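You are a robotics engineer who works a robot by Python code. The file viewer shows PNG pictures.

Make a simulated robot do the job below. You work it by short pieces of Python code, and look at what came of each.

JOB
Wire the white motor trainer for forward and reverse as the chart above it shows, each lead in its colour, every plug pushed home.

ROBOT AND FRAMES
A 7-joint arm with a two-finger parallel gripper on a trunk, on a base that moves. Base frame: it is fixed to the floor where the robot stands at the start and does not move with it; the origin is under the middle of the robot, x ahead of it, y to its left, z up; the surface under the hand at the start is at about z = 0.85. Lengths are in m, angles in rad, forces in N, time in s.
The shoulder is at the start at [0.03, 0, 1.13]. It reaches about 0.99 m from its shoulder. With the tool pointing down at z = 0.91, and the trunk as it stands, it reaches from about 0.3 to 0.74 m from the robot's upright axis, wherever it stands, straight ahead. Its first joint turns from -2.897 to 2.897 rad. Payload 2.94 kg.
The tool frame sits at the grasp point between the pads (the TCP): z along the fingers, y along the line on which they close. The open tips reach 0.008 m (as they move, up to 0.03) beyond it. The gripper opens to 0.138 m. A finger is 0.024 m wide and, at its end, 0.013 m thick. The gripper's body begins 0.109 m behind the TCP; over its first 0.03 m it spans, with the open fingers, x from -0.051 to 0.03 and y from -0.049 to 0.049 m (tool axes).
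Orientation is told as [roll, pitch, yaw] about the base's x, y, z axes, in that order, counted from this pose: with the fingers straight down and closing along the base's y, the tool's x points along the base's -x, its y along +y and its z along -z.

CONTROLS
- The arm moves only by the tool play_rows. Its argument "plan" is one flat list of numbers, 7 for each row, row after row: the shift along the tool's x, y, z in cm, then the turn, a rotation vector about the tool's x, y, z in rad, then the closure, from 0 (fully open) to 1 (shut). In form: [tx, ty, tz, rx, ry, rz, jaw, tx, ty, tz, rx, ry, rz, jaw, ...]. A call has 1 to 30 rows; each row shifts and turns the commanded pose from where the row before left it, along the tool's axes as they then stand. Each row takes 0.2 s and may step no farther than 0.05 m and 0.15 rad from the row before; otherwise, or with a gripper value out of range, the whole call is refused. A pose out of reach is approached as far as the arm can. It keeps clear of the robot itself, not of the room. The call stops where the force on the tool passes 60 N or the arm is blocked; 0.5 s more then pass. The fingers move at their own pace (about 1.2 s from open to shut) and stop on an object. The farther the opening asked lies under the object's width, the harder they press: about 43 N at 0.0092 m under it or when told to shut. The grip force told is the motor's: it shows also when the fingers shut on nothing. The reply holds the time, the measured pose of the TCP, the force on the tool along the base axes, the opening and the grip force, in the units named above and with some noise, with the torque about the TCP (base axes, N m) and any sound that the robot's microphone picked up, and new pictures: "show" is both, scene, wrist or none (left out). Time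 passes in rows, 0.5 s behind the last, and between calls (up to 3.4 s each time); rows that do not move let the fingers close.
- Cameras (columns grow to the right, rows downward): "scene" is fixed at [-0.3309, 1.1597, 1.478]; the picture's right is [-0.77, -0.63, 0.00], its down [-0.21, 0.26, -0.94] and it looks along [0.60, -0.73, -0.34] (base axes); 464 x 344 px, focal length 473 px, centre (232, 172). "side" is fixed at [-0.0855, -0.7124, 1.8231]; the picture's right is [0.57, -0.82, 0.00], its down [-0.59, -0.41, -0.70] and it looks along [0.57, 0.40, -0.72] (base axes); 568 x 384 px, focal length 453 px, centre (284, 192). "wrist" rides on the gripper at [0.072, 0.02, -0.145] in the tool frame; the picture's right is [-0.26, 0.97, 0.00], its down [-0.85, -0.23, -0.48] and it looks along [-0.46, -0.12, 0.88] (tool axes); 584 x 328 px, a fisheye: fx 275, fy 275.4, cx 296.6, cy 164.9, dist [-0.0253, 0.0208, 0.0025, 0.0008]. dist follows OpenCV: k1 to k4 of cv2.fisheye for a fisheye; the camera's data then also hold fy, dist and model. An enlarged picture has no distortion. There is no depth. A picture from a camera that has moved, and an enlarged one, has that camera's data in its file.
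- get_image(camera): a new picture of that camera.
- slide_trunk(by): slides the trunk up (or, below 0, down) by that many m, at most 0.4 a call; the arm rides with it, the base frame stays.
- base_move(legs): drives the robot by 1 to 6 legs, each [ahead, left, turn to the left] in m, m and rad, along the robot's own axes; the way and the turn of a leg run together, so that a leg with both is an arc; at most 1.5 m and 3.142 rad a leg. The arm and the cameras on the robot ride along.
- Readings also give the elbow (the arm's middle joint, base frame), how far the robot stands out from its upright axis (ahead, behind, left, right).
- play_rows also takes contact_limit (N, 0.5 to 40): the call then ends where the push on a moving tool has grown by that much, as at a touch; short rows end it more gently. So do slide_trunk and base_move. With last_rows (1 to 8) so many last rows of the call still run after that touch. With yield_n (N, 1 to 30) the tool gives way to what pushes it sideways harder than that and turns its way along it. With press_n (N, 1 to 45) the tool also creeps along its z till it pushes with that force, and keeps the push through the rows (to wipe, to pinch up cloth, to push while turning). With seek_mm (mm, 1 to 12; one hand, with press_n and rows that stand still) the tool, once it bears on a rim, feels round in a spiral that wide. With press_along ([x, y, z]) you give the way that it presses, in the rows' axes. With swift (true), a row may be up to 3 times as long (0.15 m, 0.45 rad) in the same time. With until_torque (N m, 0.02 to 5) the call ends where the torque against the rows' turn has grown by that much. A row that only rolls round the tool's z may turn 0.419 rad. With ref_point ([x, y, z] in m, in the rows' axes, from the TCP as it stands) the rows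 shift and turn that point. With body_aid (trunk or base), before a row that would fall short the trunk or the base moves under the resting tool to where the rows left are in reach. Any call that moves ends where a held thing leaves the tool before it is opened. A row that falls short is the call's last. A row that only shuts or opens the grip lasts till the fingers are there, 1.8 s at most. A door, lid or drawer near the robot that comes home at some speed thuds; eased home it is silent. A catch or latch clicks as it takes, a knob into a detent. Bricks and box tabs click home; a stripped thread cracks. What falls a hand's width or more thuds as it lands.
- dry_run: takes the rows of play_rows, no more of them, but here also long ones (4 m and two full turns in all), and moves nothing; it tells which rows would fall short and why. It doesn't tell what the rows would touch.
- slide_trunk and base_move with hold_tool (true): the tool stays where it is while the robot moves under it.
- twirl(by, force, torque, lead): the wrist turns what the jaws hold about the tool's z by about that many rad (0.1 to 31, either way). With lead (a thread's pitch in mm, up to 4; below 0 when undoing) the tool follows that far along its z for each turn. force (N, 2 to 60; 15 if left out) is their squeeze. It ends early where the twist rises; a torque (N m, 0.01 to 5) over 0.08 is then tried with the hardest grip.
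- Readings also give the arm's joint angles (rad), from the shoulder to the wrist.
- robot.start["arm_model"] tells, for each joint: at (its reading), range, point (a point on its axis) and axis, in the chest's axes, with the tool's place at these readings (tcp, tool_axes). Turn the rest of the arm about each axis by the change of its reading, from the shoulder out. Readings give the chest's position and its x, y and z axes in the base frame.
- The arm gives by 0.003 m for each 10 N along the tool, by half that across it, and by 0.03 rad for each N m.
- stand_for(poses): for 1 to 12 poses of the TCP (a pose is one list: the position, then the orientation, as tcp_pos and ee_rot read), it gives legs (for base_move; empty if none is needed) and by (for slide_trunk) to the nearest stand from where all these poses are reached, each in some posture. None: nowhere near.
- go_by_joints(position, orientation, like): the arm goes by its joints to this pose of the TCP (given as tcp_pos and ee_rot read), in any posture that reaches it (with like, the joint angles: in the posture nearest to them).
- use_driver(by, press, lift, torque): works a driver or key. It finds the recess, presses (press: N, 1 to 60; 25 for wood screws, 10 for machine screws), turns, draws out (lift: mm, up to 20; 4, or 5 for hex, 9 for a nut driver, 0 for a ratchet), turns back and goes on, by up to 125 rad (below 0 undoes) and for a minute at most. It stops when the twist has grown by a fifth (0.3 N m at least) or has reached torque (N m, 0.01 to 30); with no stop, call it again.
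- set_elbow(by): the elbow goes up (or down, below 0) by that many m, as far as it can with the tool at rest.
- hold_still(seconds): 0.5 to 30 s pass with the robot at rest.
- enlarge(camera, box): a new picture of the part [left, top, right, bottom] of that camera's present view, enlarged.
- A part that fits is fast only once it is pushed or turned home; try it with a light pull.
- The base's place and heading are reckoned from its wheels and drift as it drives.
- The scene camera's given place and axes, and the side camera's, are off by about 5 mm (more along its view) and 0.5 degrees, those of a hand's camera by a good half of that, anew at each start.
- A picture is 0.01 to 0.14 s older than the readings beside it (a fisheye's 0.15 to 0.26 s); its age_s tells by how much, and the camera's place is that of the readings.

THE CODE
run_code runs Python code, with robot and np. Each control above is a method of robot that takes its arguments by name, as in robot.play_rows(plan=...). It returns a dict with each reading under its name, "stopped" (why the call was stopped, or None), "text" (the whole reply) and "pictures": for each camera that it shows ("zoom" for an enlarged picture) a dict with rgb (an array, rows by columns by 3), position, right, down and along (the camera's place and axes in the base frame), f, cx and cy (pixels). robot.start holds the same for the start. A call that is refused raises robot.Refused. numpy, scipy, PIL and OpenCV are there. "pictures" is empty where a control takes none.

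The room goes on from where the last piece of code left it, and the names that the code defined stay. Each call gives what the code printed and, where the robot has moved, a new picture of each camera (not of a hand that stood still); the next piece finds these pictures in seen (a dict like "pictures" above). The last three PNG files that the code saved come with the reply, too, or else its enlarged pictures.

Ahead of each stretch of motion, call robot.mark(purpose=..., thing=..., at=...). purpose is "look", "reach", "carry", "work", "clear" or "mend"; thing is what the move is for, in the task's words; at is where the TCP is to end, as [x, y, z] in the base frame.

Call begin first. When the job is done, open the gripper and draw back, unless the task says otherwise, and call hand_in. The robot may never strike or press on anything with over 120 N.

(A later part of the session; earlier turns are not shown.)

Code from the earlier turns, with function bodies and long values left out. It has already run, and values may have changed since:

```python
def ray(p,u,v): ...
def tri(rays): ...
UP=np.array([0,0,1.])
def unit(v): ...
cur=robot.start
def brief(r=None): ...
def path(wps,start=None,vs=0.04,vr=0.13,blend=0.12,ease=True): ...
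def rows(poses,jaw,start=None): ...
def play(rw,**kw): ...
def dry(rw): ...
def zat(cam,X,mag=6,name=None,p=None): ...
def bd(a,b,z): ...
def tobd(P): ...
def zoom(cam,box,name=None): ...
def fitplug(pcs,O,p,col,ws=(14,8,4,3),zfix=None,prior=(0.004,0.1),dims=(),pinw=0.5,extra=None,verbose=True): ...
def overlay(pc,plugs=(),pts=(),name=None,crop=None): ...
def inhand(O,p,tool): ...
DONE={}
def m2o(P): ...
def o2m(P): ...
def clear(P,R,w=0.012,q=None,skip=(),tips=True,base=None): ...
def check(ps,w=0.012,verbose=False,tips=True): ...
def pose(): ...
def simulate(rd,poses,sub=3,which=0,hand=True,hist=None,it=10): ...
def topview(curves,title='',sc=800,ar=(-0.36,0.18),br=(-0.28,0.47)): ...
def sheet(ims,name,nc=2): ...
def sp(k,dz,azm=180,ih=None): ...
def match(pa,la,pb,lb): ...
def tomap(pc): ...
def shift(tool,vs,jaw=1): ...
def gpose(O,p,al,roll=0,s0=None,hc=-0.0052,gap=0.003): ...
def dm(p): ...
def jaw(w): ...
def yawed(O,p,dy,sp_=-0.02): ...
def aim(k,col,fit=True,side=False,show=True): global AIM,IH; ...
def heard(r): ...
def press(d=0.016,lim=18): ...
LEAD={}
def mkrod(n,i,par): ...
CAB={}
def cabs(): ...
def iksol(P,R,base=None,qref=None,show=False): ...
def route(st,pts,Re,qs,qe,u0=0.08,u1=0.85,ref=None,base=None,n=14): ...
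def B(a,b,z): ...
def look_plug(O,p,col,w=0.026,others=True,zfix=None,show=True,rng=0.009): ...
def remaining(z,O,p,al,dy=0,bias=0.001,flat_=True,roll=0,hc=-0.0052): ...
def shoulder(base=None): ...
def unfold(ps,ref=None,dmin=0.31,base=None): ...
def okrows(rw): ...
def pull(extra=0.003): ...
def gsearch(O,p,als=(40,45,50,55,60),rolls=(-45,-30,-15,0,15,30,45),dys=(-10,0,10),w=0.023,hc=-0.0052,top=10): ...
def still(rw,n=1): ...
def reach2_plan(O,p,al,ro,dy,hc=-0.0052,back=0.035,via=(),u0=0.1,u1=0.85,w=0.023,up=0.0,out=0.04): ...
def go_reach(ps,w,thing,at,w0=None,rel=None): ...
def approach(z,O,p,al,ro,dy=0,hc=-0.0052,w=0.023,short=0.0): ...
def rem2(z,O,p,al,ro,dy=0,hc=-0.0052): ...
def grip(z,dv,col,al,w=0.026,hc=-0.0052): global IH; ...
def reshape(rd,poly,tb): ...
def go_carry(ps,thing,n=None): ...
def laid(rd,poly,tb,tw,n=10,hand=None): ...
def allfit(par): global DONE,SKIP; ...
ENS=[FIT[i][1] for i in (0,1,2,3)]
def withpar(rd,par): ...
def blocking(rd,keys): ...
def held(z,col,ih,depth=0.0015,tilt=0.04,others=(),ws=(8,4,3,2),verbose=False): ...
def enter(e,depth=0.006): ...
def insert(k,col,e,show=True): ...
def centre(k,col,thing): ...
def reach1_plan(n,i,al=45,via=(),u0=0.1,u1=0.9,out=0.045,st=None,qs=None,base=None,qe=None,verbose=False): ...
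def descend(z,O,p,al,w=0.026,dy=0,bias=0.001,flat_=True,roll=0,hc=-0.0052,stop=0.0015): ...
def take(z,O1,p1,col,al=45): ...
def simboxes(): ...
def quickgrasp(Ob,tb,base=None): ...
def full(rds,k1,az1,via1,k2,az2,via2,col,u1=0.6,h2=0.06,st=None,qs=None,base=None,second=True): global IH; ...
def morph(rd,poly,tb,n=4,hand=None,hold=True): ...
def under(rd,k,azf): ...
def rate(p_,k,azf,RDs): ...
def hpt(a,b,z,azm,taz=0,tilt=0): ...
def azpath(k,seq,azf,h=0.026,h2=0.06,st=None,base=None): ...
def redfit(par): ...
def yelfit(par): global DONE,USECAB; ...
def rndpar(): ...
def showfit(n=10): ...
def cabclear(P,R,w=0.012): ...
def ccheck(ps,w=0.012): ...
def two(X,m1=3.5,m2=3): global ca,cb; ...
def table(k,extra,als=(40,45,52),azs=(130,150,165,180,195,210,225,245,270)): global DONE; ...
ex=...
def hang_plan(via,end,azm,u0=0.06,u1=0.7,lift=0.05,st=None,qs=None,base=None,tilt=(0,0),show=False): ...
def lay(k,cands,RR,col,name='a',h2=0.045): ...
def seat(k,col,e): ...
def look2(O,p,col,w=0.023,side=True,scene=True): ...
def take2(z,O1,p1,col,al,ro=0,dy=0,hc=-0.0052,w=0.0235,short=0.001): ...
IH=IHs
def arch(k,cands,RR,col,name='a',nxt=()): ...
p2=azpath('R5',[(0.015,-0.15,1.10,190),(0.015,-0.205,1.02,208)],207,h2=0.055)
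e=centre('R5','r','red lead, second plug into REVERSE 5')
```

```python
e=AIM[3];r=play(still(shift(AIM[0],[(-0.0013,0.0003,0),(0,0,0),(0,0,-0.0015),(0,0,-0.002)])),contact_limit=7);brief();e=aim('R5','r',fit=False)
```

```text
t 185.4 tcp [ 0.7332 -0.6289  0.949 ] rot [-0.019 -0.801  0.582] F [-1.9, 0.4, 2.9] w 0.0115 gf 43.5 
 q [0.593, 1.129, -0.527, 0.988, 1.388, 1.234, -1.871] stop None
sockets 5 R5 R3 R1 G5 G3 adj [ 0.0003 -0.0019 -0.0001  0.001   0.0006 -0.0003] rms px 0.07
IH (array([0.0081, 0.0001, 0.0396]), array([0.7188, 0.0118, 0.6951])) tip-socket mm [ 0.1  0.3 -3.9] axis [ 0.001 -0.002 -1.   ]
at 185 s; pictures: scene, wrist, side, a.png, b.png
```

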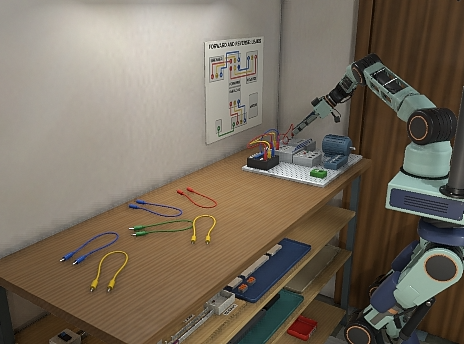

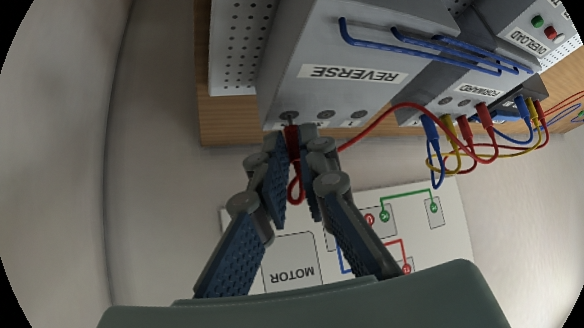

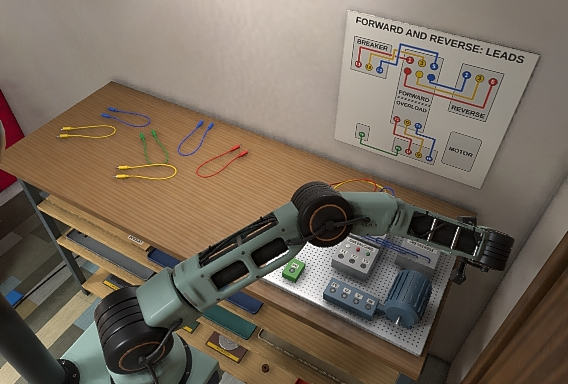

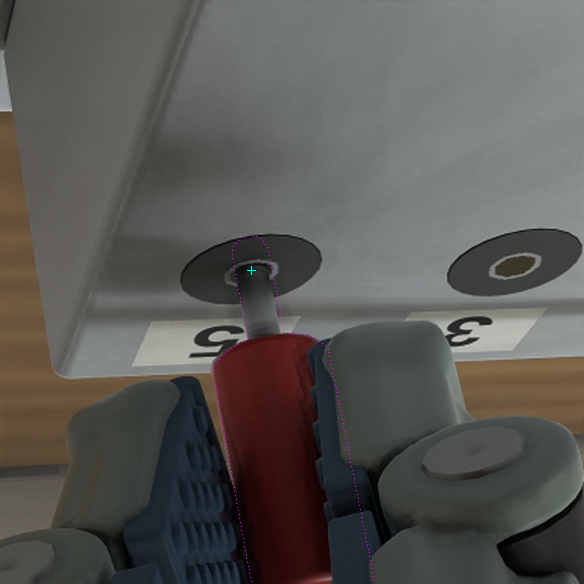

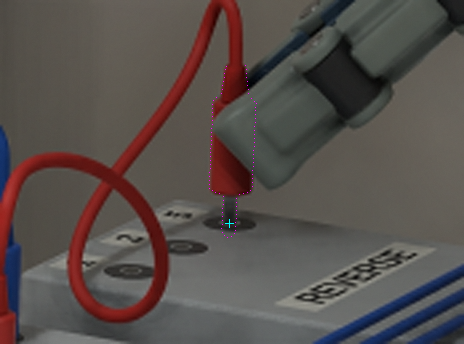

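```python
def finish(k,col,e):
    r=press(0.0138+min(e[2],-0.003)+0.0062)
    if heard(r): pull()
    e=aim(k,col,fit=False);ok=bool(heard(r)) and e[2]<-0.0132
    if ok: DONE[k]=col
    print('HOME' if ok else 'CHECK');return ok
ok=finish('R5','r',e)
```

```text
t 187.2 tcp [ 0.7329 -0.6283  0.9395] rot [-0.017 -0.809  0.584] F [-4.5, 0.9, 10.5] w 0.0115 gf 42.4 
 q [0.604, 1.15, -0.515, 0.979, 1.395, 1.229, -1.885] stop None
['heard: snap']
pull 0.0087 [-2.75, 1.11, 0.2] []
sockets 4 R3 R1 G5 G3 adj [-0.0017 -0.0014 -0.0006  0.0014  0.     -0.0049] rms px 0.08
IH (array([0.0081, 0.0001, 0.0396]), array([0.7188, 0.0118, 0.6951])) tip-socket mm [ -0.5  -0.  -13.8] axis [-0.003  0.001 -1.   ]
HOME
at 188 s; pictures: scene, wrist, side, a.png, b.png
```

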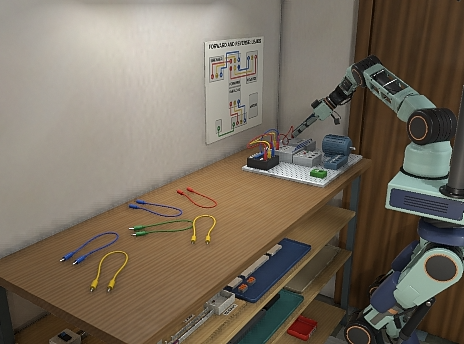

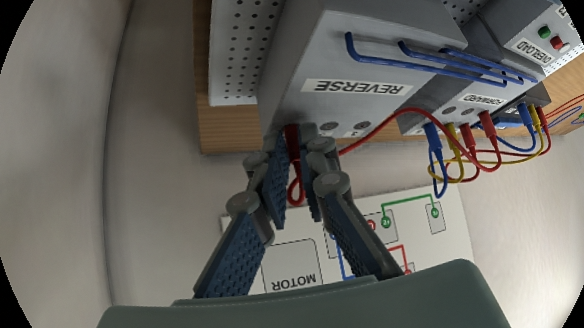

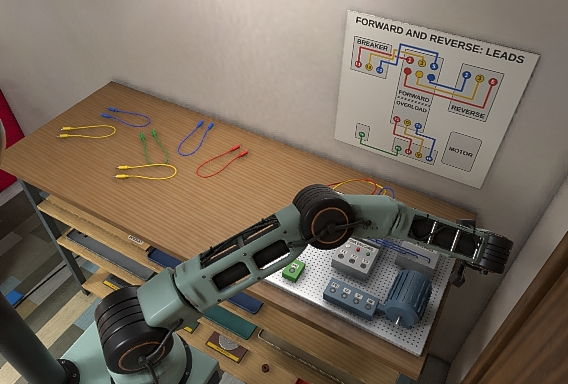

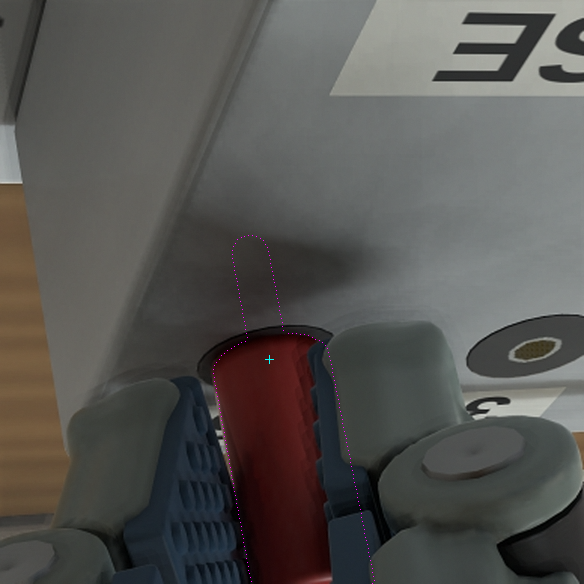

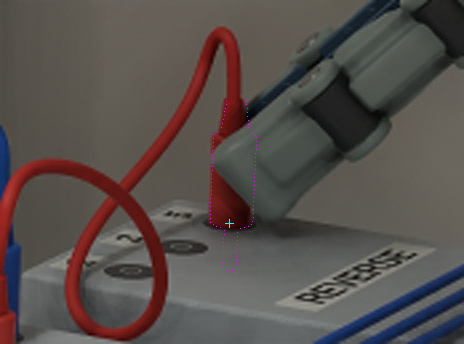

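```python
print(tobd(o2m(shoulder())))
for n_,i in [('yB',0),('yB',1),('bB',0),('bB',1),('gA',0),('gA',1),('rC',0),('rC',1)]:
    O,p=LEAD[n_][i];s=''
    for al in (40,45,52):
        for dy in (-10,0,10):
            P,R=gpose(*yawed(m2o(O),dm(p),dy),al);s+=' %d/%d:%.3f'%(al,dy,np.linalg.norm(P-R[:,2]*0.272-shoulder()))
    print(n_,i,s)
O,p=LEAD['yB'][0]
for dy in (0,-5,-8):
    P,R=gpose(*yawed(m2o(O),dm(p),dy),45);print(dy);iksol(P,R,show=True)
two(LEAD['yB'][0][0]+ex*0.05,4,4)
```

```text
[-0.6479  0.1846  1.1291]
yB 0  40/-10:0.675 40/0:0.714 40/10:0.752 45/-10:0.676 45/0:0.711 45/10:0.747 52/-10:0.679 52/0:0.710 52/10:0.741
yB 1  40/-10:0.633 40/0:0.671 40/10:0.710 45/-10:0.634 45/0:0.669 45/10:0.705 52/-10:0.637 52/0:0.668 52/10:0.699
bB 0  40/-10:0.746 40/0:0.723 40/10:0.707 45/-10:0.757 45/0:0.736 45/10:0.721 52/-10:0.775 52/0:0.757 52/10:0.745
bB 1  40/-10:0.723 40/0:0.702 40/10:0.689 45/-10:0.735 45/0:0.716 45/10:0.703 52/-10:0.754 52/0:0.738 52/10:0.728
gA 0  40/-10:0.656 40/0:0.660 40/10:0.672 45/-10:0.671 45/0:0.674 45/10:0.685 52/-10:0.696 52/0:0.698 52/10:0.708
gA 1  40/-10:0.664 40/0:0.670 40/10:0.685 45/-10:0.679 45/0:0.684 45/10:0.698 52/-10:0.703 52/0:0.708 52/10:0.720
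rC 0  40/-10:0.680 40/0:0.646 40/10:0.618 45/-10:0.685 45/0:0.654 45/10:0.628 52/-10:0.695 52/0:0.669 52/10:0.646
rC 1  40/-10:0.647 40/0:0.614 40/10:0.587 45/-10:0.652 45/0:0.623 45/10:0.597 52/-10:0.663 52/0:0.638 52/10:0.616
0
    2.86 [-0.56  1.49 -0.02  0.33  0.82  1.41  1.38]
    4.33 [-0.44  1.53  0.71  0.34  0.08  1.35  1.49]
    7.81 [-0.51  1.49  0.25  0.34 -2.59 -1.38 -1.73]
-5
    2.56 [-0.57  1.33 -0.05  0.66  0.89  1.24  1.3 ]
    4.27 [-0.35  1.4   0.69  0.66  0.12  1.12  1.52]
    7.21 [-0.48  1.34  0.23  0.66 -2.53 -1.18 -1.77]
-8
    2.56 [-0.58  1.27 -0.05  0.78  0.93  1.17  1.28]
    4.35 [-0.32  1.36  0.68  0.78  0.14  1.03  1.54]
    6.99 [-0.47  1.28  0.22  0.78 -2.49 -1.1  -1.78]
at 188 s; pictures: a.png, b.png
```

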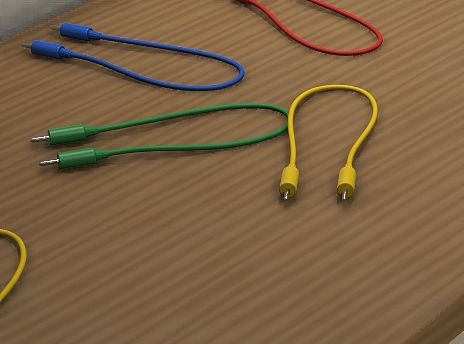

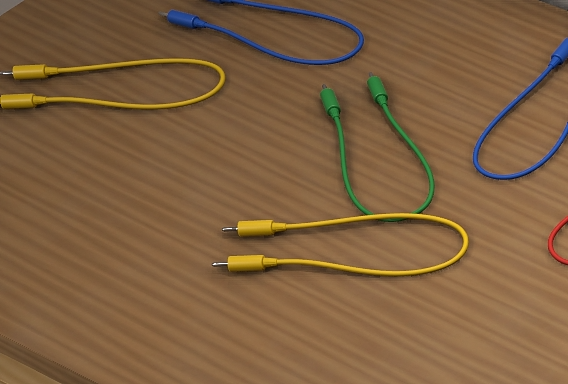

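```python
def pick_pose(n,i,al=45,dy=0): O,p=LEAD[n][i];return gpose(*yawed(m2o(O),dm(p),dy),al)
def reach1_plan(n,i,al=45,via=(),u0=0.1,u1=0.9,out=0.045,st=None,qs=None,base=None,qe=None,verbose=False,dy=0):
    Pg,Rg=pick_pose(n,i,al,dy);st=st or pose();qs=np.array(cur['joint angles']) if qs is None else qs
    qe=iksol(Pg,Rg,show=True,qref=qs,base=base) if qe is None else qe;Ppre=Pg+UP*0.035-Rg[:,2]*0.01
    w=route(st,([st[0]-st[1][:,2]*out+UP*0.008] if out else [])+[B(*v) for v in via]+[Ppre+UP*0.045-Rg[:,2]*0.02,Ppre],Rg,qs,qe,u0,u1,n=24,base=base)
    ps=path(unfold(w,base=base),blend=0.06,start=st);check(ps[1:],0.026,verbose=verbose);return ps,Pg,Rg
def take(z,O1,p1,col,al=45,dy=0):
    descend(z,O1,p1,al,dy=dy);z,O1,p1=look_plug(O1,p1,col);dv=remaining(z,O1,p1,al,dy=dy)
    if np.abs(dv[:2]).max()<0.004 and -0.005<dv[2]<0.002: grip(z,dv*[1,1,0.85],col,al);return True
    print('not gripped');return False
CAB['r2']=(np.array([(-0.03,0,0.942),(-0.032,-0.01,0.965),(-0.04,-0.04,0.965),(-0.048,-0.07,0.94),(-0.04,-0.1,0.91),(-0.01,-0.125,0.91),(0.025,-0.17,0.935),(0.02,-0.2,0.965),(0,-0.198,0.942)]),'r')
ps,Pg,Rg=reach1_plan('yB',0,45,via=[(-0.11,-0.13,1.04),(-0.17,0.25,1.05)],verbose=True,dy=-8,u0=0.06)
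print([tobd(o2m(P)).round(3).tolist() for P,R in ps]);ccheck(ps[1:],0.026)
print([np.linalg.norm(P-R[:,2]*0.272-shoulder()).round(2) for P,R in ps])
rw=rows(ps,jaw(0.026));print(okrows(rw),len(rw));r=dry(rw[:30])
```

```text
2.56 [-0.58  1.27 -0.05  0.78  0.93  1.17  1.28]
    4.35 [-0.32  1.36  0.68  0.78  0.14  1.03  1.54]
    6.99 [-0.47  1.28  0.22  0.78 -2.49 -1.1  -1.78]
rows 28 ik 0.0001 q_end [-0.69  1.22 -0.37  0.81  1.2   1.31  1.25] max dq 0.17 min clear 0 (0.0231, 'plugR5', (0.0, -0.026, 0.03)) end (0.0407, 'table', (-0.012, -0.013, 0.03))
[ 0.6   1.03 -0.54  1.1   1.35  1.29 -1.87] (0.0231, 'plugR5', (0.0, -0.026, 0.03))
[ 0.57  0.95 -0.56  1.19  1.32  1.33 -1.84] (0.049, 'plugR5', (0.0, -0.026, 0.03))
[ 0.53  0.87 -0.58  1.29  1.29  1.36 -1.77] (0.0589, 'motor', (0.012, 0.026, 0.025))
[ 0.49  0.81 -0.59  1.38  1.25  1.39 -1.69] (0.062, 'motor', (0.012, -0.013, 0.03))
[ 0.43  0.75 -0.61  1.47  1.22  1.4  -1.6 ] (0.0675, 'motor', (0.012, -0.026, 0.025))
[ 0.37  0.7  -0.62  1.55  1.19  1.4  -1.51] (0.0834, 'wires', (0.012, -0.026, 0.03))
[ 0.3   0.66 -0.62  1.62  1.17  1.39 -1.41] (0.0844, 'wires', (0.012, -0.026, 0.03))
[ 0.24  0.62 -0.62  1.68  1.15  1.38 -1.3 ] (0.0887, 'wires', (0.012, -0.026, 0.03))
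[ 0.17  0.58 -0.63  1.74  1.13  1.37 -1.19] (0.098, 'plugL3', (-0.012, -0.026, 0.03))
[ 0.09  0.54 -0.62  1.79  1.12  1.35 -1.07] (0.1027, 'plugL2', (-0.012, -0.026, 0.03))
[ 0.02  0.51 -0.62  1.83  1.11  1.33 -0.94] (0.1087, 'plugL1', (-0.012, -0.026, 0.03))
[-0.05  0.48 -0.61  1.87  1.1   1.32 -0.81] (0.1211, 'plugL1', (-0.012, -0.026, 0.03))
[-0.12  0.46 -0.6   1.89  1.09  1.3  -0.67] (0.1438, 'plugL1', (-0.012, -0.026, 0.03))
[-0.19  0.46 -0.59  1.9   1.09  1.28 -0.53] (0.1568, 'table', (-0.012, -0.026, 0.03))
[-0.25  0.47 -0.57  1.89  1.1   1.26 -0.39] (0.1526, 'table', (-0.012, -0.026, 0.03))
[-0.31  0.49 -0.54  1.87  1.11  1.25 -0.25] (0.1468, 'table', (-0.012, -0.026, 0.03))
[-0.37  0.52 -0.52  1.83  1.13  1.25 -0.11] (0.1411, 'table', (-0.012, -0.026, 0.03))
[-0.42  0.56 -0.5   1.78  1.14  1.24  0.04] (0.1357, 'table', (-0.012, -0.026, 0.03))
[-0.47  0.61 -0.48  1.71  1.15  1.25  0.19] (0.1307, 'table', (-0.012, -0.026, 0.03))
[-0.51  0.66 -0.46  1.64  1.16  1.25  0.35] (0.1259, 'table', (-0.012, -0.026, 0.03))
[-0.56  0.72 -0.44  1.54  1.16  1.27  0.51] (0.1215, 'table', (-0.012, -0.026, 0.03))
[-0.59  0.79 -0.43  1.43  1.16  1.29  0.68] (0.1173, 'table', (-0.012, -0.026, 0.03))
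[-0.62  0.87 -0.42  1.3   1.16  1.32  0.85] (0.1134, 'table', (-0.012, -0.026, 0.03))
[-0.64  0.95 -0.41  1.15  1.17  1.34  1.02] (0.1093, 'table', (-0.012, -0.026, 0.03))
[-0.66  1.04 -0.4   1.    1.17  1.36  1.16] (0.1026, 'table', (-0.012, -0.026, 0.03))
[-0.67  1.12 -0.39  0.88  1.18  1.36  1.24] (0.0862, 'table', (-0.012, -0.026, 0.03))
[-0.68  1.19 -0.38  0.81  1.19  1.33  1.27] (0.0596, 'table', (-0.012, -0.013, 0.03))
[-0.69  1.22 -0.37  0.81  1.2   1.31  1.25] (0.0407, 'table', (-0.012, -0.013, 0.03))
[[-0.03, -0.21, 0.952], [-0.051, -0.203, 0.977], [-0.071, -0.186, 1.0], [-0.089, -0.158, 1.019], [-0.104, -0.127, 1.032], [-0.115, -0.093, 1.04], [-0.122, -0.055, 1.042], [-0.128, -0.017, 1.043], [-0.134, 0.022, 1.044], [-0.14, 0.06, 1.045], [-0.146, 0.098, 1.046], [-0.152, 0.137, 1.047], [-0.158, 0.175, 1.048], [-0.164, 0.214, 1.049], [-0.167, 0.252, 1.047], [-0.168, 0.29, 1.043], [-0.167, 0.329, 1.038], [-0.166, 0.367, 1.032], [-0.164, 0.406, 1.026], [-0.163, 0.444, 1.02], [-0.161, 0.482, 1.014], [-0.16, 0.521, 1.008], [-0.158, 0.559, 1.002], [-0.157, 0.598, 0.996], [-0.155, 0.636, 0.991], [-0.154, 0.673, 0.983], [-0.155, 0.7, 0.966], [-0.157, 0.719, 0.939], [-0.159, 0.723, 0.92]]
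  cables 0 (0.026, 'r2', (-0.012, -0.026, 0.03)) end (0.392, 'r1', (0.0, 0.0, -0.272))
[np.float64(0.66), np.float64(0.64), np.float64(0.63), np.float64(0.61), np.float64(0.59), np.float64(0.57), np.float64(0.56), np.float64(0.54), np.float64(0.52), np.float64(0.51), np.float64(0.5), np.float64(0.49), np.float64(0.48), np.float64(0.47), np.float64(0.47), np.float64(0.47), np.float64(0.48), np.float64(0.49), np.float64(0.5), np.float64(0.52), np.float64(0.54), np.float64(0.56), np.float64(0.58), np.float64(0.61), np.float64(0.63), np.float64(0.66), np.float64(0.67), np.float64(0.68), np.float64(0.68)]
True 29
every row is in reach
at 188 s; pictures: scene, wrist, side
```

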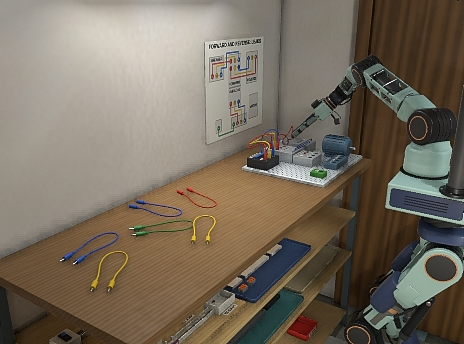

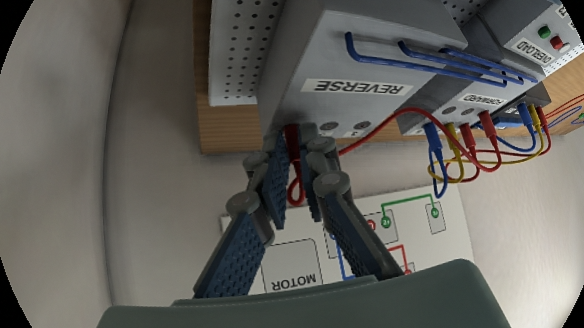

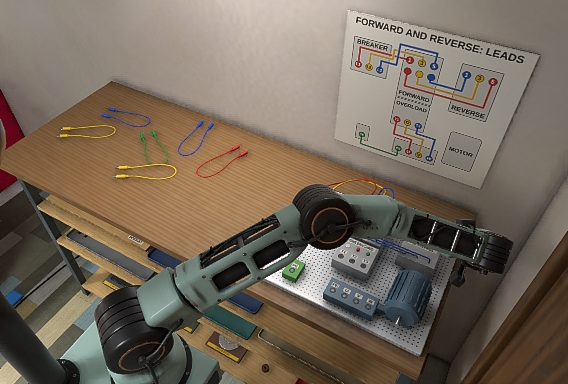

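```python
robot.mark(purpose='work',thing='red lead, light pull on the plug in REVERSE 5',at=list(map(float,pose()[0]+UP*0.001)))
r=play(shift(AIM[0],[(0,0,0.002),(0,0,0),(0,0,0)]));print(r.get('mean force'),heard(r));e=aim('R5','r',fit=False,show=False)
if e[2]<-0.013:
    ps,Pg,Rg=reach1_plan('yB',0,45,via=[(-0.11,-0.13,1.04),(-0.17,0.25,1.05)],dy=-8,u0=0.06)
    go_reach(ps,0.026,'yellow lead for FORWARD to REVERSE, first plug',Pg,w0=0.021,rel='red lead, plug in REVERSE 5')
    z,O1,p1=look_plug(*LEAD['yB'][0],'y')
    ca=zat('scene',bd(-0.02,-0.08,0.94),mag=7,name='b');cb=zat('side',bd(-0.02,-0.08,0.94),mag=5,name='c')
```

```text
[-1.87, 0.08, -4.67] []
sockets 4 R3 R1 G5 G3 adj [ 0.0004 -0.0005  0.0001  0.0001 -0.0004 -0.0004] rms px 0.08
IH (array([0.0081, 0.0001, 0.0396]), array([0.7188, 0.0118, 0.6951])) tip-socket mm [  0.2   0.3 -14. ] axis [-0.01  -0.002 -1.   ]
    2.56 [-0.58  1.27 -0.05  0.78  0.93  1.16  1.28]
    4.35 [-0.32  1.36  0.68  0.78  0.14  1.02  1.54]
    6.98 [-0.47  1.28  0.23  0.78 -2.49 -1.09 -1.78]
rows 28 ik 0.0001 q_end [-0.69  1.22 -0.37  0.81  1.2   1.3   1.25] max dq 0.17 min clear 0 (0.0253, 'plugR5', (0.0, -0.026, 0.03)) end (0.0407, 'table', (-0.012, -0.013, 0.03))
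t 196.5 tcp [0.5035 0.2834 0.922 ] rot [ 0.013  0.785 -1.008] F [0.1, -0.1, 0.2] w 0.0256 gf 0.0 
 q [-0.675, 1.213, -0.323, 0.813, 1.157, 1.285, 1.253] stop None
plug [0.4817 0.3165 0.8553] [-0.6261  0.7797 -0.0032] n [151] med 0.11 {}
seen-map mm [-2.6  2.4  1.6] az 123.3 el -0.2 fk-cam tool mm [ 1.4 -0.7 -1.5]
at 196 s; pictures: scene, wrist, side, a.png, b.png, c.png
```

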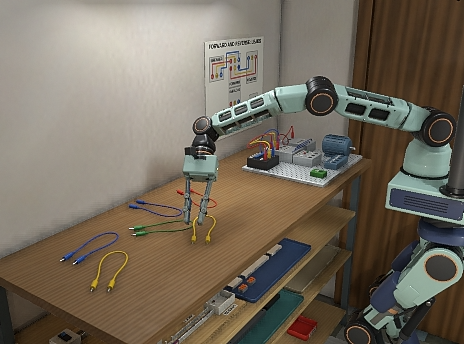

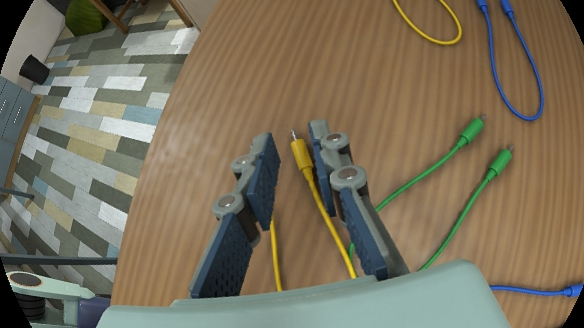

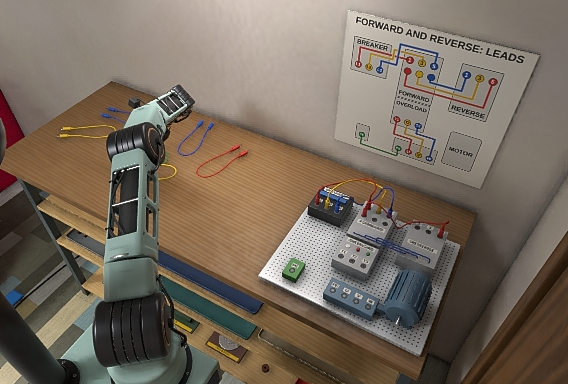

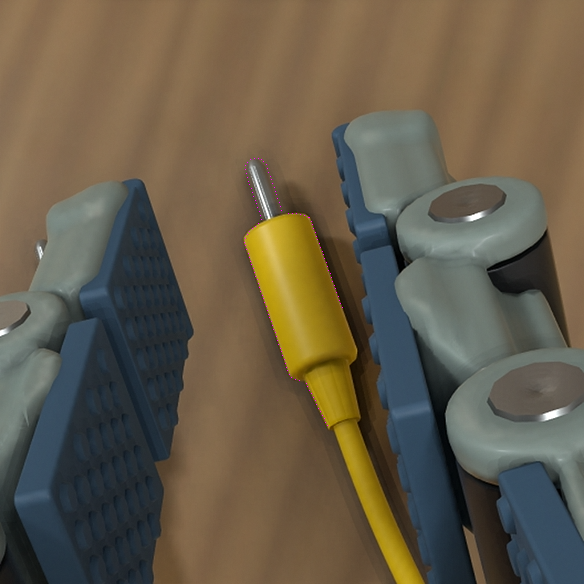

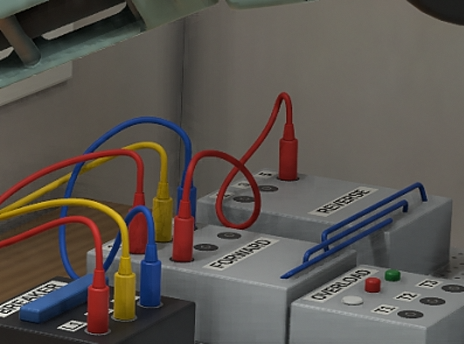

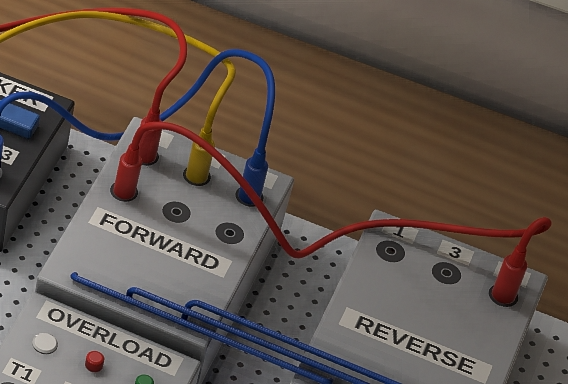

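```python
c=match(cb,[(136,148),(150,125),(185,132),(230,170),(270,220),(295,253),(330,240),(380,224),(450,228),(520,233),(545,222),(522,250)],ca,[(185,200),(188,175),(195,160),(215,153),(240,165),(257,195),(250,222),(235,227),(218,210),(228,180),(265,135),(283,95),(289,105),(290,125)]);print(c.round(3));CAB['r2']=(c,'r')
ok=take(z,O1,p1,'y',dy=-8)
```

```text
[[-0.03  -0.002  0.942]
 [-0.031 -0.007  0.963]
 [-0.026 -0.024  0.962]
 [-0.033 -0.053  0.955]
 [-0.035 -0.079  0.932]
 [-0.026 -0.095  0.905]
 [-0.004 -0.107  0.901]
 [ 0.009 -0.128  0.913]
 [ 0.012 -0.162  0.926]
 [ 0.013 -0.194  0.94 ]
 [ 0.009 -0.203  0.958]
 [ 0.    -0.198  0.942]]
t 197.7 tcp [0.4997 0.2908 0.8826] rot [-0.007  0.783 -1.036] F [0.1, 0.2, 0.3] w 0.0256 gf 0.1 
 q [-0.689, 1.278, -0.333, 0.798, 1.194, 1.248, 1.241] stop None
plug [0.4818 0.3184 0.854 ] [-0.6287  0.7776 -0.0027] n [215] med 0.22 {}
seen-map mm [ 0.2  1.9 -1.3] az 123.5 el -0.2 fk-cam tool mm [ 0.9 -2.2 -1.7]
remaining mm [ 0.8  0.1 -3.2] rot [ 0.004 -0.001  0.003]
t 198.5 tcp [0.4997 0.2902 0.8815] rot [-0.007  0.781 -1.047] F [0.0, -0.3, -0.1] w 0.0123 gf 42.4 
 q [-0.689, 1.278, -0.332, 0.803, 1.197, 1.241, 1.241] stop None
plug [0.4846 0.3193 0.8572] [-0.5249  0.8511  0.    ] n [104] med 0.04 {}
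IH (array([ 0.0059, -0.0004,  0.0399]), array([ 0.7089, -0.0251,  0.7048])) nominal (array([0.0058, 0.    , 0.0399]), array([0.7071, 0.    , 0.7071]))
at 199 s; pictures: scene, wrist, side, a.png
```

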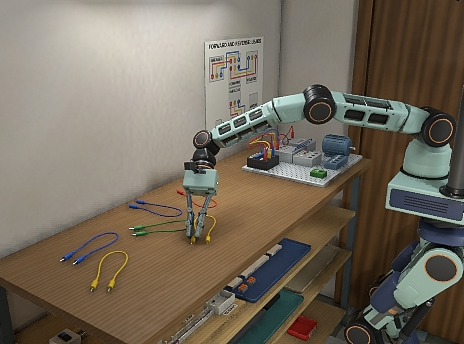

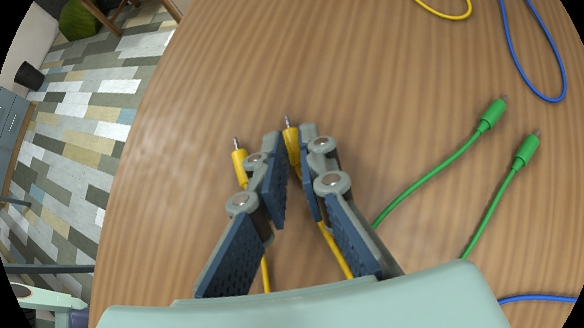

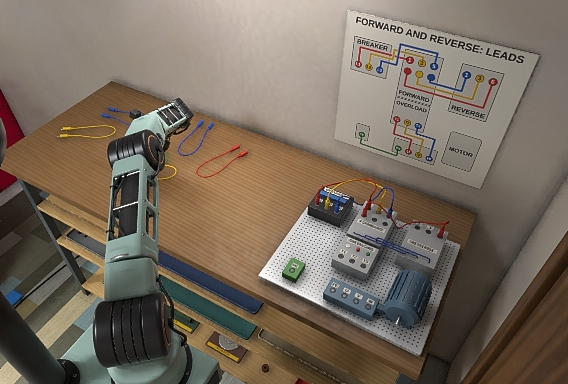

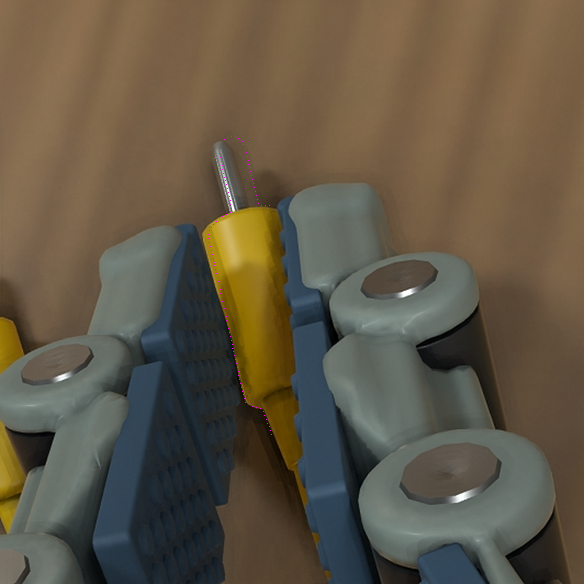

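```python
def held(z,col,ih,depth=0.0015,tilt=0.04,others=(),ws=(8,4,3,2),verbose=False,yaw=0.1):
    P,R=z['tool'];O=P+R@ih[0];p=R@ih[1];v=unit(O-z['position']);O0=O.copy();p0=p.copy()
    for q in [z,*others]: q['occ']=(P,R,0.012)
    for w in ws:
        k=1 if (others and w<=4) else 0.1
        exf=lambda O2,p2:[(O2-O0)@v/(depth*k)*0.15]*80+[(p2-p0)@v/(tilt*k)*0.15]*80+[(O2-p2*0.017-P)@R[:,1]/0.0006*0.1]*40+[p2@R[:,1]/yaw*0.1]*40
        O,p=fitplug([z,*others] if w<=4 else [z],O,p,col,ws=(w,),prior=(0.005,0.3),pinw=1.0,extra=exf,verbose=verbose and w==ws[-1])
    return O,p
z2=tomap(zoom('wrist',(245,90,355,200)));O,p=held(z2,'y',(IH[0]+[0,-0.001,0],unit(IH[1]+[0,-0.05,0])),verbose=True,ws=(12,8,4,3,2));ih=inhand(O,p,z2['tool']);print(IH,ih);overlay(z2,[(O,p)],name='a')
```

```text
plug [0.4842 0.3191 0.8572] [-0.5435  0.8394 -0.0029] n [114] med 0.02 {}
(array([ 0.0059, -0.0004,  0.0399]), array([ 0.7089, -0.0251,  0.7048])) (array([ 0.0059, -0.0009,  0.04  ]), array([ 0.7062, -0.0469,  0.7065]))
at 199 s; pictures: a.png
```

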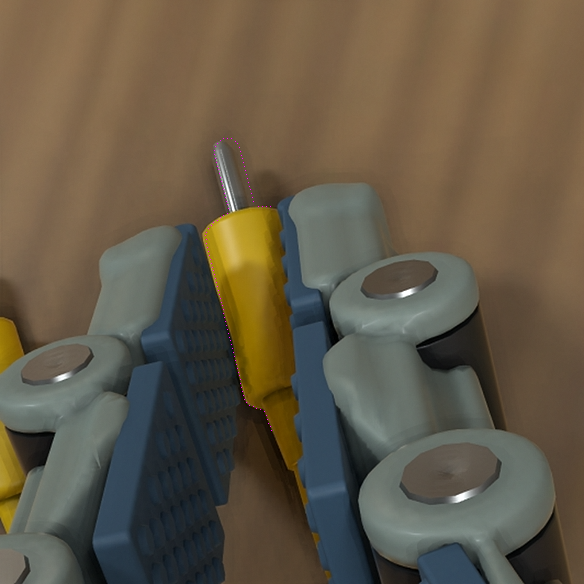

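```python
IH=(np.array([0.0059,-0.0012,0.04]),unit(np.array([0.706,-0.06,0.706])))
RD=[mkrod('yB',0,p) for p in ENS];st0=pose()
ps1=hang_plan([(-0.19,0.6,1.14),(-0.21,0.3,1.17)],(-0.225,0.08,1.15),255,show=True,u1=0.8);check(ps1[1:])
print([np.linalg.norm(P-R[:,2]*0.272-shoulder()).round(2).item() for P,R in ps1])
R1_=[]
for rd in RD:
    r=rd.copy();r.dt=0.2;simulate(r,[st0]+ps1+[ps1[-1]]*4,sub=2,it=8);R1_.append(r);O,t=r.free();print(O.round(3),t.round(2))
def lay(k,cands,RR,col,name='a',st=None):
    ims=[];out=[];st=st or pose()
    for seq,azf in cands:
        p2=path(unfold(path([hpt(*s) for s in seq]+[sp(k,0.026,azf)],vs=0.02,vr=0.06,start=st),IH[0]),blend=0.03,start=st);rs=[];print(seq,azf,len(p2))
        for rd in RR:
            r=rd.copy();simulate(r,[st]+p2+[sp(k,0,azf)]*3,sub=2,it=8);rs.append(r);O,t=r.free();print('   ',O.round(3),t.round(2),np.round(quickgrasp(O,t)[:3],3),round(under(r,k,azf),3))
        ims.append(topview(cabs()+[(r.nodes(),col,2) for r in rs]));out.append((p2,rs))
    sheet(ims,name);return out
LY=lay('G3',[([(-0.225,0.07,1.11,255),(-0.19,0.0,1.04,255),(-0.13,-0.035,0.97,245),(-0.06,-0.035,0.936,235)],230),
 ([(-0.225,0.07,1.11,265),(-0.2,-0.01,1.04,275),(-0.14,-0.04,0.97,265),(-0.06,-0.035,0.936,243)],240),
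 ([(-0.225,0.07,1.11,265),(-0.2,-0.01,1.04,270,170,15),(-0.14,-0.04,0.97,260,170,25),(-0.06,-0.035,0.936,240,170,10)],235),
 ([(-0.225,0.07,1.11,255),(-0.14,-0.02,1.08,255),(-0.08,-0.05,1.0,245),(-0.055,-0.035,0.936,235)],230)],R1_,'y',st=ps1[-1])
```

```text
3.2 [ 0.93  0.35  0.28  1.57  0.61  1.61 -2.01]
rows 27 ik 0.0001 q_end [ 0.2   0.4  -0.69  1.57  0.85  1.8  -2.22] max dq 0.16 min clear 0 (0.0521, 'table', (-0.012, -0.019, 0.03)) end (0.2127, 'rwall', (0.0, 0.0, -0.272))
[0.68, 0.67, 0.65, 0.63, 0.62, 0.6, 0.59, 0.58, 0.57, 0.56, 0.55, 0.54, 0.52, 0.51, 0.5, 0.49, 0.49, 0.48, 0.48, 0.48, 0.48, 0.49, 0.49, 0.5, 0.51, 0.53, 0.54, 0.55]
[-0.192  0.107  0.91 ] [ 0.05  0.   -1.  ]
[-0.198  0.104  0.895] [ 0.04  0.03 -1.  ]
[-0.195  0.108  0.916] [ 0.02  0.02 -1.  ]
[-0.203  0.105  0.89 ] [ 0.06  0.01 -1.  ]
[(-0.225, 0.07, 1.11, 255), (-0.19, 0.0, 1.04, 255), (-0.13, -0.035, 0.97, 245), (-0.06, -0.035, 0.936, 235)] 230 10
    [-0.144  0.086  0.867] [-0.91  0.42 -0.04] [ 0.009 60.     0.   ] 0.034
    [-0.161  0.084  0.868] [-0.88  0.47 -0.01] [ 0.012 52.     0.   ] 0.034
    [-0.157  0.081  0.867] [-0.92  0.4  -0.06] [ 0.011 52.     0.   ] 0.034
    [-0.187  0.098  0.868] [-0.92  0.39 -0.03] [ 0.012 52.     0.   ] 0.033
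[(-0.225, 0.07, 1.11, 265), (-0.2, -0.01, 1.04, 275), (-0.14, -0.04, 0.97, 265), (-0.06, -0.035, 0.936, 243)] 240 11
    [-0.139  0.082  0.868] [-0.92  0.39 -0.03] [ 0.003 60.     0.   ] 0.034
    [-0.16   0.087  0.868] [-0.87  0.49  0.  ] [ 0.012 52.     0.   ] 0.034
    [-0.156  0.084  0.868] [-0.92  0.38 -0.04] [ 0.009 52.     0.   ] 0.034
    [-0.196  0.099  0.867] [-0.93  0.33 -0.16] [ 0.015 45.     0.   ] 0.035
[(-0.225, 0.07, 1.11, 265), (-0.2, -0.01, 1.04, 270, 170, 15), (-0.14, -0.04, 0.97, 260, 170, 25), (-0.06, -0.035, 0.936, 240, 170, 10)] 235 12
    [-0.134  0.081  0.868] [-0.91  0.42 -0.04] [ 0.002 60.     0.   ] 0.034
    [-0.158  0.085  0.868] [-0.87  0.5  -0.  ] [ 0.009 52.     0.   ] 0.034
    [-0.15   0.081  0.867] [-0.91  0.42 -0.05] [ 0.009 60.     0.   ] 0.034
    [-0.197  0.1    0.867] [-0.93  0.35 -0.15] [ 0.015 45.     0.   ] 0.035
[(-0.225, 0.07, 1.11, 255), (-0.14, -0.02, 1.08, 255), (-0.08, -0.05, 1.0, 245), (-0.055, -0.035, 0.936, 235)] 230 10
    [-0.168  0.082  0.867] [-0.92  0.39 -0.06] [ 0.012 52.     0.   ] 0.032
    [-0.179  0.087  0.868] [-0.85  0.53 -0.02] [ 0.012 52.     0.   ] 0.033
    [-0.173  0.084  0.867] [-0.89  0.45 -0.07] [ 0.014 45.     0.   ] 0.033
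    [-0.189  0.096  0.867] [-0.88  0.47 -0.06] [ 0.012 52.     0.   ] 0.032
at 199 s; pictures: a.png
```

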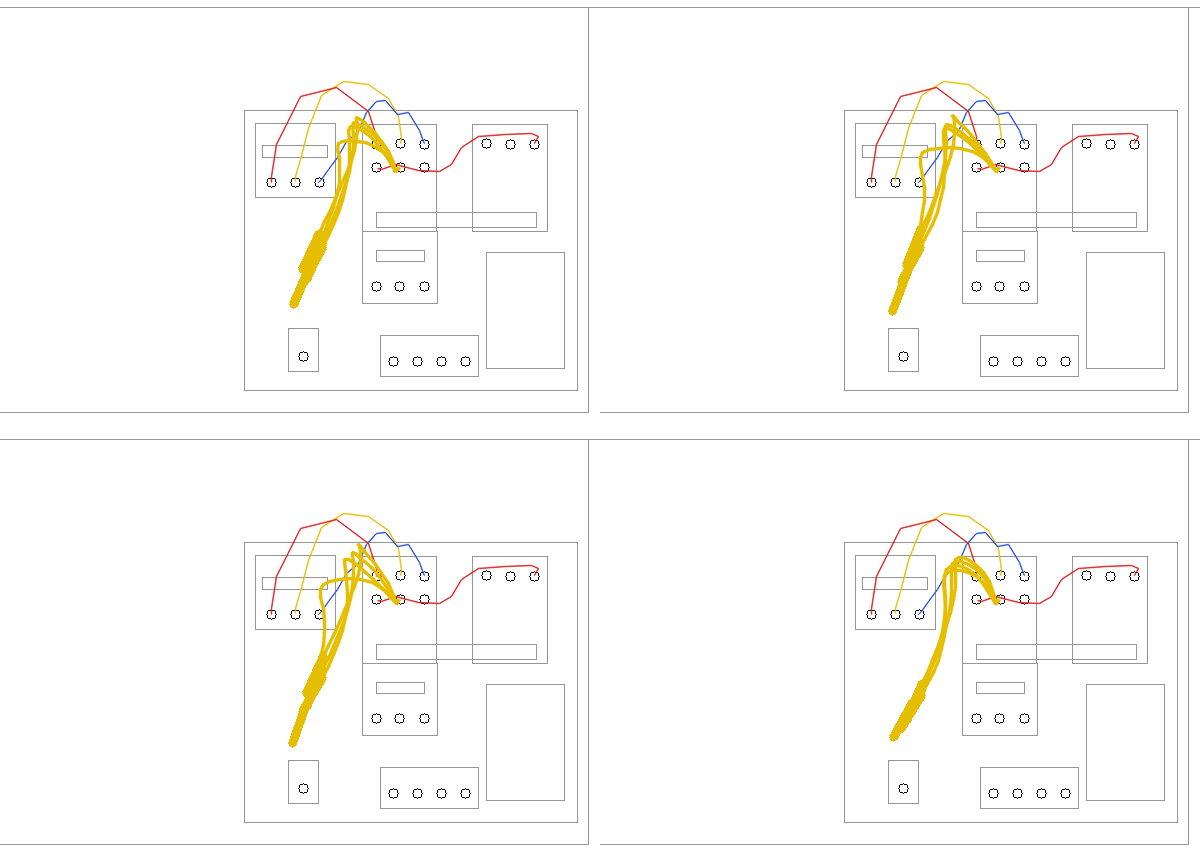

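```python
ps1=hang_plan([(-0.19,0.62,1.14),(-0.21,0.3,1.17)],(-0.235,0.09,1.155),250,u1=0.8);check(ps1[1:])
go_carry(ps1,'yellow lead, first plug to FORWARD lower 3')
```

```text
rows 26 ik 0.0 q_end [ 0.12  0.32 -0.76  1.68  0.85  1.73 -2.16] max dq 0.17 min clear 0 (0.054, 'table', (-0.012, -0.019, 0.03)) end (0.2274, 'rwall', (0.0, 0.0, -0.272))
t 204.5 tcp [ 0.4882 -0.3799  1.1851] rot [ 0.093 -0.785  1.258] F [0.1, 0.8, -0.2] w 0.0123 gf 43.0 
 q [0.15, 0.33, -0.726, 1.67, 0.853, 1.726, -2.166] stop None
at 205 s; pictures: scene, wrist, side
```

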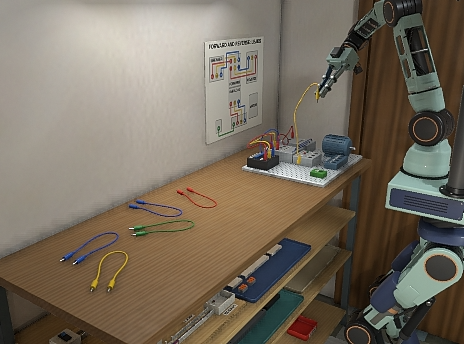

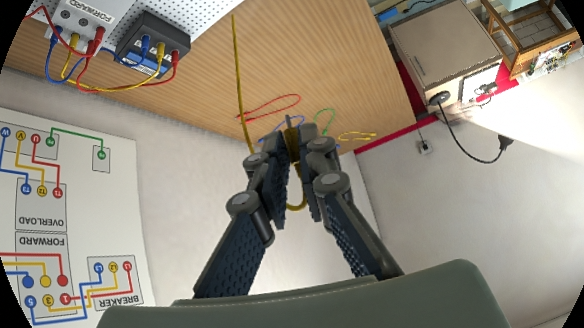

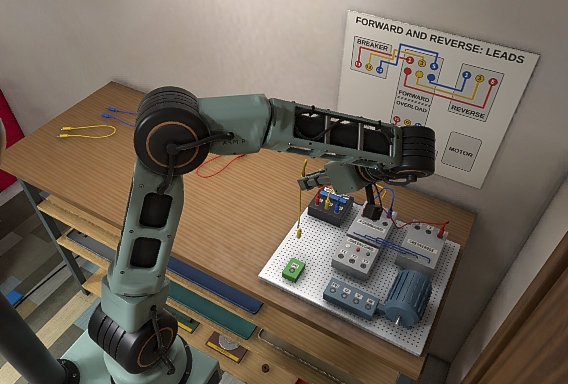

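```python
two(bd(-0.19,0.11,1.0),3,2.2)
z2=tomap(zoom('wrist',(245,90,355,200)));O,p=held(z2,'y',IH,others=[zat('scene',o2m(pose()[0]))],verbose=True,ws=(12,8,4,3,2));ih=inhand(O,p,z2['tool']);print(IH,ih);overlay(z2,[(O,p)],name='c')
```

```text
plug [ 0.4938 -0.3561  1.1526] [ 0.0372 -0.0625 -0.9973] n [92, 52] med 0.16 {}
(array([ 0.0059, -0.0012,  0.04  ]), array([ 0.7058, -0.06  ,  0.7058])) (array([ 0.0054, -0.0002,  0.0402]), array([ 0.7384, -0.1127,  0.6649]))
at 210 s; pictures: a.png, b.png, c.png
```

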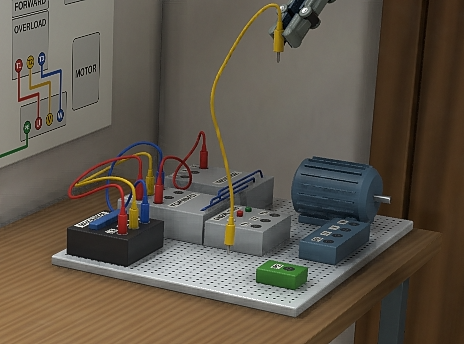

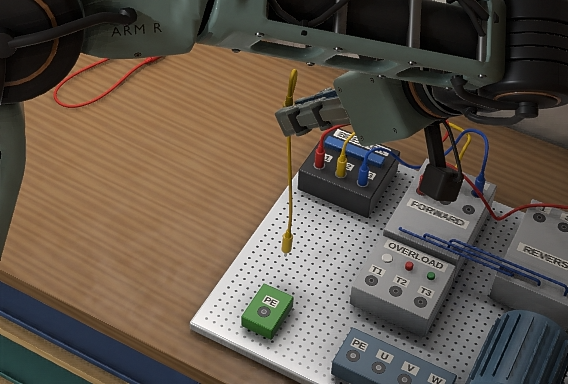

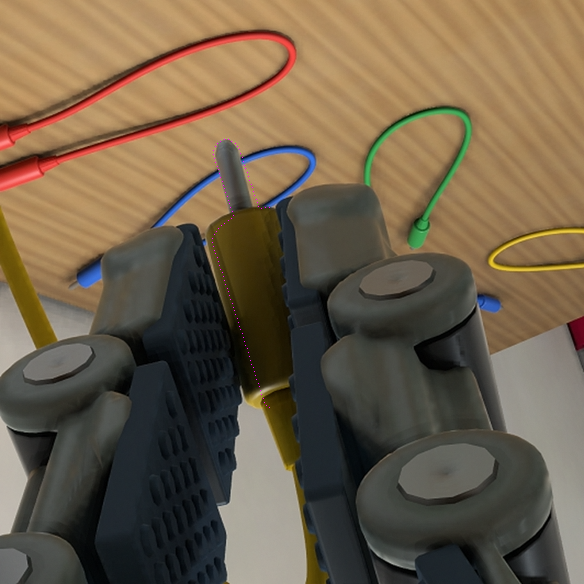

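```python
X,err=tri([ray(ca,229,244),ray(cb,286,251)]);print(tobd(X),err)
Ob=tobd(o2m(pose()[0]+pose()[1]@IH[0]));print(Ob)
c=match(ca,[(268,6),(250,25),(228,60),(213,95),(213,125),(222,155),(230,190),(231,220)],cb,[(295,68),(293,85),(291,110),(291,150),(291,190),(289,228)]);print(c.round(3))
R1_=[]
for rd in RD:
    r=rd.copy();r.dt=0.2;simulate(r,[st0]+ps1+[ps1[-1]]*4,sub=2,it=8);R1_.append(r)
print(R1_[0].nodes()[::3].round(3))
```

```text
[-0.1896  0.1035  0.9023] [0.0018665859736678, 0.0018665859736678515]
[-0.2338  0.0896  1.1527]
[[-0.217  0.092  1.205]
 [-0.199  0.101  1.182]
 [-0.178  0.112  1.139]
 [-0.163  0.119  1.096]
 [-0.164  0.117  1.058]
 [-0.175  0.11   1.02 ]
 [-0.186  0.104  0.974]
 [-0.187  0.103  0.936]]
[[-0.237  0.092  1.193]
 [-0.213  0.107  1.208]
 [-0.189  0.118  1.168]
 [-0.176  0.117  1.123]
 [-0.179  0.106  1.077]
 [-0.192  0.107  1.031]
 [-0.199  0.11   0.983]
 [-0.197  0.111  0.901]]
at 210 s; pictures: none, as the robot has not moved
```

```python
top=Ob+[0,0,0.036];poly=[tuple(top),tuple(top+[0.004,0.001,0.014])]+[tuple(x) for x in c]
R2_=[morph(r,poly,-UP,hold=False,n=1) for r in R1_];print(R2_[0].nodes()[::3].round(3))
LY=lay('G3',[([(-0.24,0.095,1.115,250),(-0.14,-0.01,1.08,250),(-0.08,-0.05,1.0,243),(-0.055,-0.035,0.936,235)],230),
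 ([(-0.225,0.09,1.12,280),(-0.15,-0.02,1.08,280),(-0.085,-0.05,1.0,255),(-0.055,-0.035,0.936,243)],240),
 ([(-0.225,0.09,1.12,280),(-0.17,-0.02,1.07,280,150,20),(-0.10,-0.06,1.0,255,150,30),(-0.058,-0.04,0.94,243,150,15)],238),
 ([(-0.24,0.095,1.115,250),(-0.12,0.0,1.08,240),(-0.06,-0.03,1.0,225),(-0.055,-0.033,0.936,215)],210),
 ([(-0.24,0.095,1.115,250),(-0.12,0.0,1.08,220),(-0.06,-0.03,1.0,195),(-0.055,-0.033,0.936,185)],185),
 ([(-0.24,0.095,1.115,250),(-0.2,-0.02,1.05,250),(-0.13,-0.09,0.99,243),(-0.055,-0.04,0.936,235)],230)],R2_,'y')
```

```text
[[-0.237  0.092  1.193]
 [-0.212  0.105  1.208]
 [-0.188  0.121  1.17 ]
 [-0.172  0.131  1.126]
 [-0.167  0.127  1.079]
 [-0.171  0.115  1.033]
 [-0.174  0.104  0.986]
 [-0.166  0.103  0.904]]
[(-0.24, 0.095, 1.115, 250), (-0.14, -0.01, 1.08, 250), (-0.08, -0.05, 1.0, 243), (-0.055, -0.035, 0.936, 235)] 230 11
    [-0.162  0.091  0.868] [-0.85  0.53 -0.03] [ 0.012 52.     0.   ] 0.034
    [-0.171  0.095  0.868] [-0.8   0.6  -0.01] [ 0.012 52.     0.   ] 0.035
    [-0.153  0.093  0.868] [-0.83  0.56 -0.04] [ 0.012 52.     0.   ] 0.034
    [-0.18   0.099  0.867] [-0.79  0.61 -0.05] [ 0.015 45.     0.   ] 0.033
[(-0.225, 0.09, 1.12, 280), (-0.15, -0.02, 1.08, 280), (-0.085, -0.05, 1.0, 255), (-0.055, -0.035, 0.936, 243)] 240 14
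    [-0.179  0.107  0.868] [-0.78  0.63 -0.02] [ 0.012 45.     0.   ] 0.035
    [-0.19   0.116  0.868] [-0.72  0.7  -0.03] [ 0.014 45.     0.   ] 0.037
    [-0.169  0.104  0.868] [-0.77  0.63 -0.  ] [ 0.012 52.     0.   ] 0.035
    [-0.187  0.117  0.867] [-0.7   0.72 -0.03] [ 0.015 45.     0.   ] 0.034
[(-0.225, 0.09, 1.12, 280), (-0.17, -0.02, 1.07, 280, 150, 20), (-0.1, -0.06, 1.0, 255, 150, 30), (-0.058, -0.04, 0.94, 243, 150, 15)] 238 16
    [-0.187  0.087  0.867] [-0.88  0.48 -0.05] [ 0.012 52.     0.   ] 0.037
    [-0.193  0.118  0.868] [-0.81  0.59  0.  ] [ 0.009 60.     0.   ] 0.037
    [-0.175  0.105  0.867] [-0.81  0.56 -0.18] [ 0.015 45.     0.   ] 0.037
    [-0.191  0.12   0.868] [-0.66  0.75 -0.  ] [ 0.015 45.     0.   ] 0.036
[(-0.24, 0.095, 1.115, 250), (-0.12, 0.0, 1.08, 240), (-0.06, -0.03, 1.0, 225), (-0.055, -0.033, 0.936, 215)] 210 11
    [-0.155  0.087  0.867] [-0.85  0.53 -0.04] [ 0.012 52.     0.   ] 0.034
    [-0.161  0.09   0.868] [-0.81  0.59 -0.02] [ 0.012 52.     0.   ] 0.035
    [-0.149  0.092  0.868] [-0.82  0.58 -0.05] [ 0.01 52.    0.  ] 0.034
    [-0.178  0.098  0.867] [-0.81  0.58 -0.05] [ 0.013 45.     0.   ] 0.033
[(-0.24, 0.095, 1.115, 250), (-0.12, 0.0, 1.08, 220), (-0.06, -0.03, 1.0, 195), (-0.055, -0.033, 0.936, 185)] 185 12
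    [-0.147  0.076  0.868] [-0.89  0.45 -0.01] [ 0.004 60.     0.   ] 0.034
    [-0.153  0.079  0.868] [-0.82  0.57 -0.01] [ 0.005 60.     0.   ] 0.035
    [-0.147  0.082  0.868] [-0.85  0.53 -0.  ] [ 0.008 60.     0.   ] 0.035
    [-0.174  0.091  0.868] [-0.81  0.59 -0.02] [ 0.012 52.     0.   ] 0.033
[(-0.24, 0.095, 1.115, 250), (-0.2, -0.02, 1.05, 250), (-0.13, -0.09, 0.99, 243), (-0.055, -0.04, 0.936, 235)] 230 12
    [-0.16   0.09   0.868] [-0.86  0.5  -0.01] [ 0.012 52.     0.   ] 0.035
    [-0.17   0.09   0.868] [-0.79  0.61 -0.01] [ 0.012 52.     0.   ] 0.036
    [-0.154  0.089  0.868] [-0.84  0.54 -0.02] [ 0.01 52.    0.  ] 0.035
    [-0.182  0.096  0.867] [-0.77  0.64 -0.06] [ 0.015 45.     0.   ] 0.034
at 210 s; pictures: a.png
```

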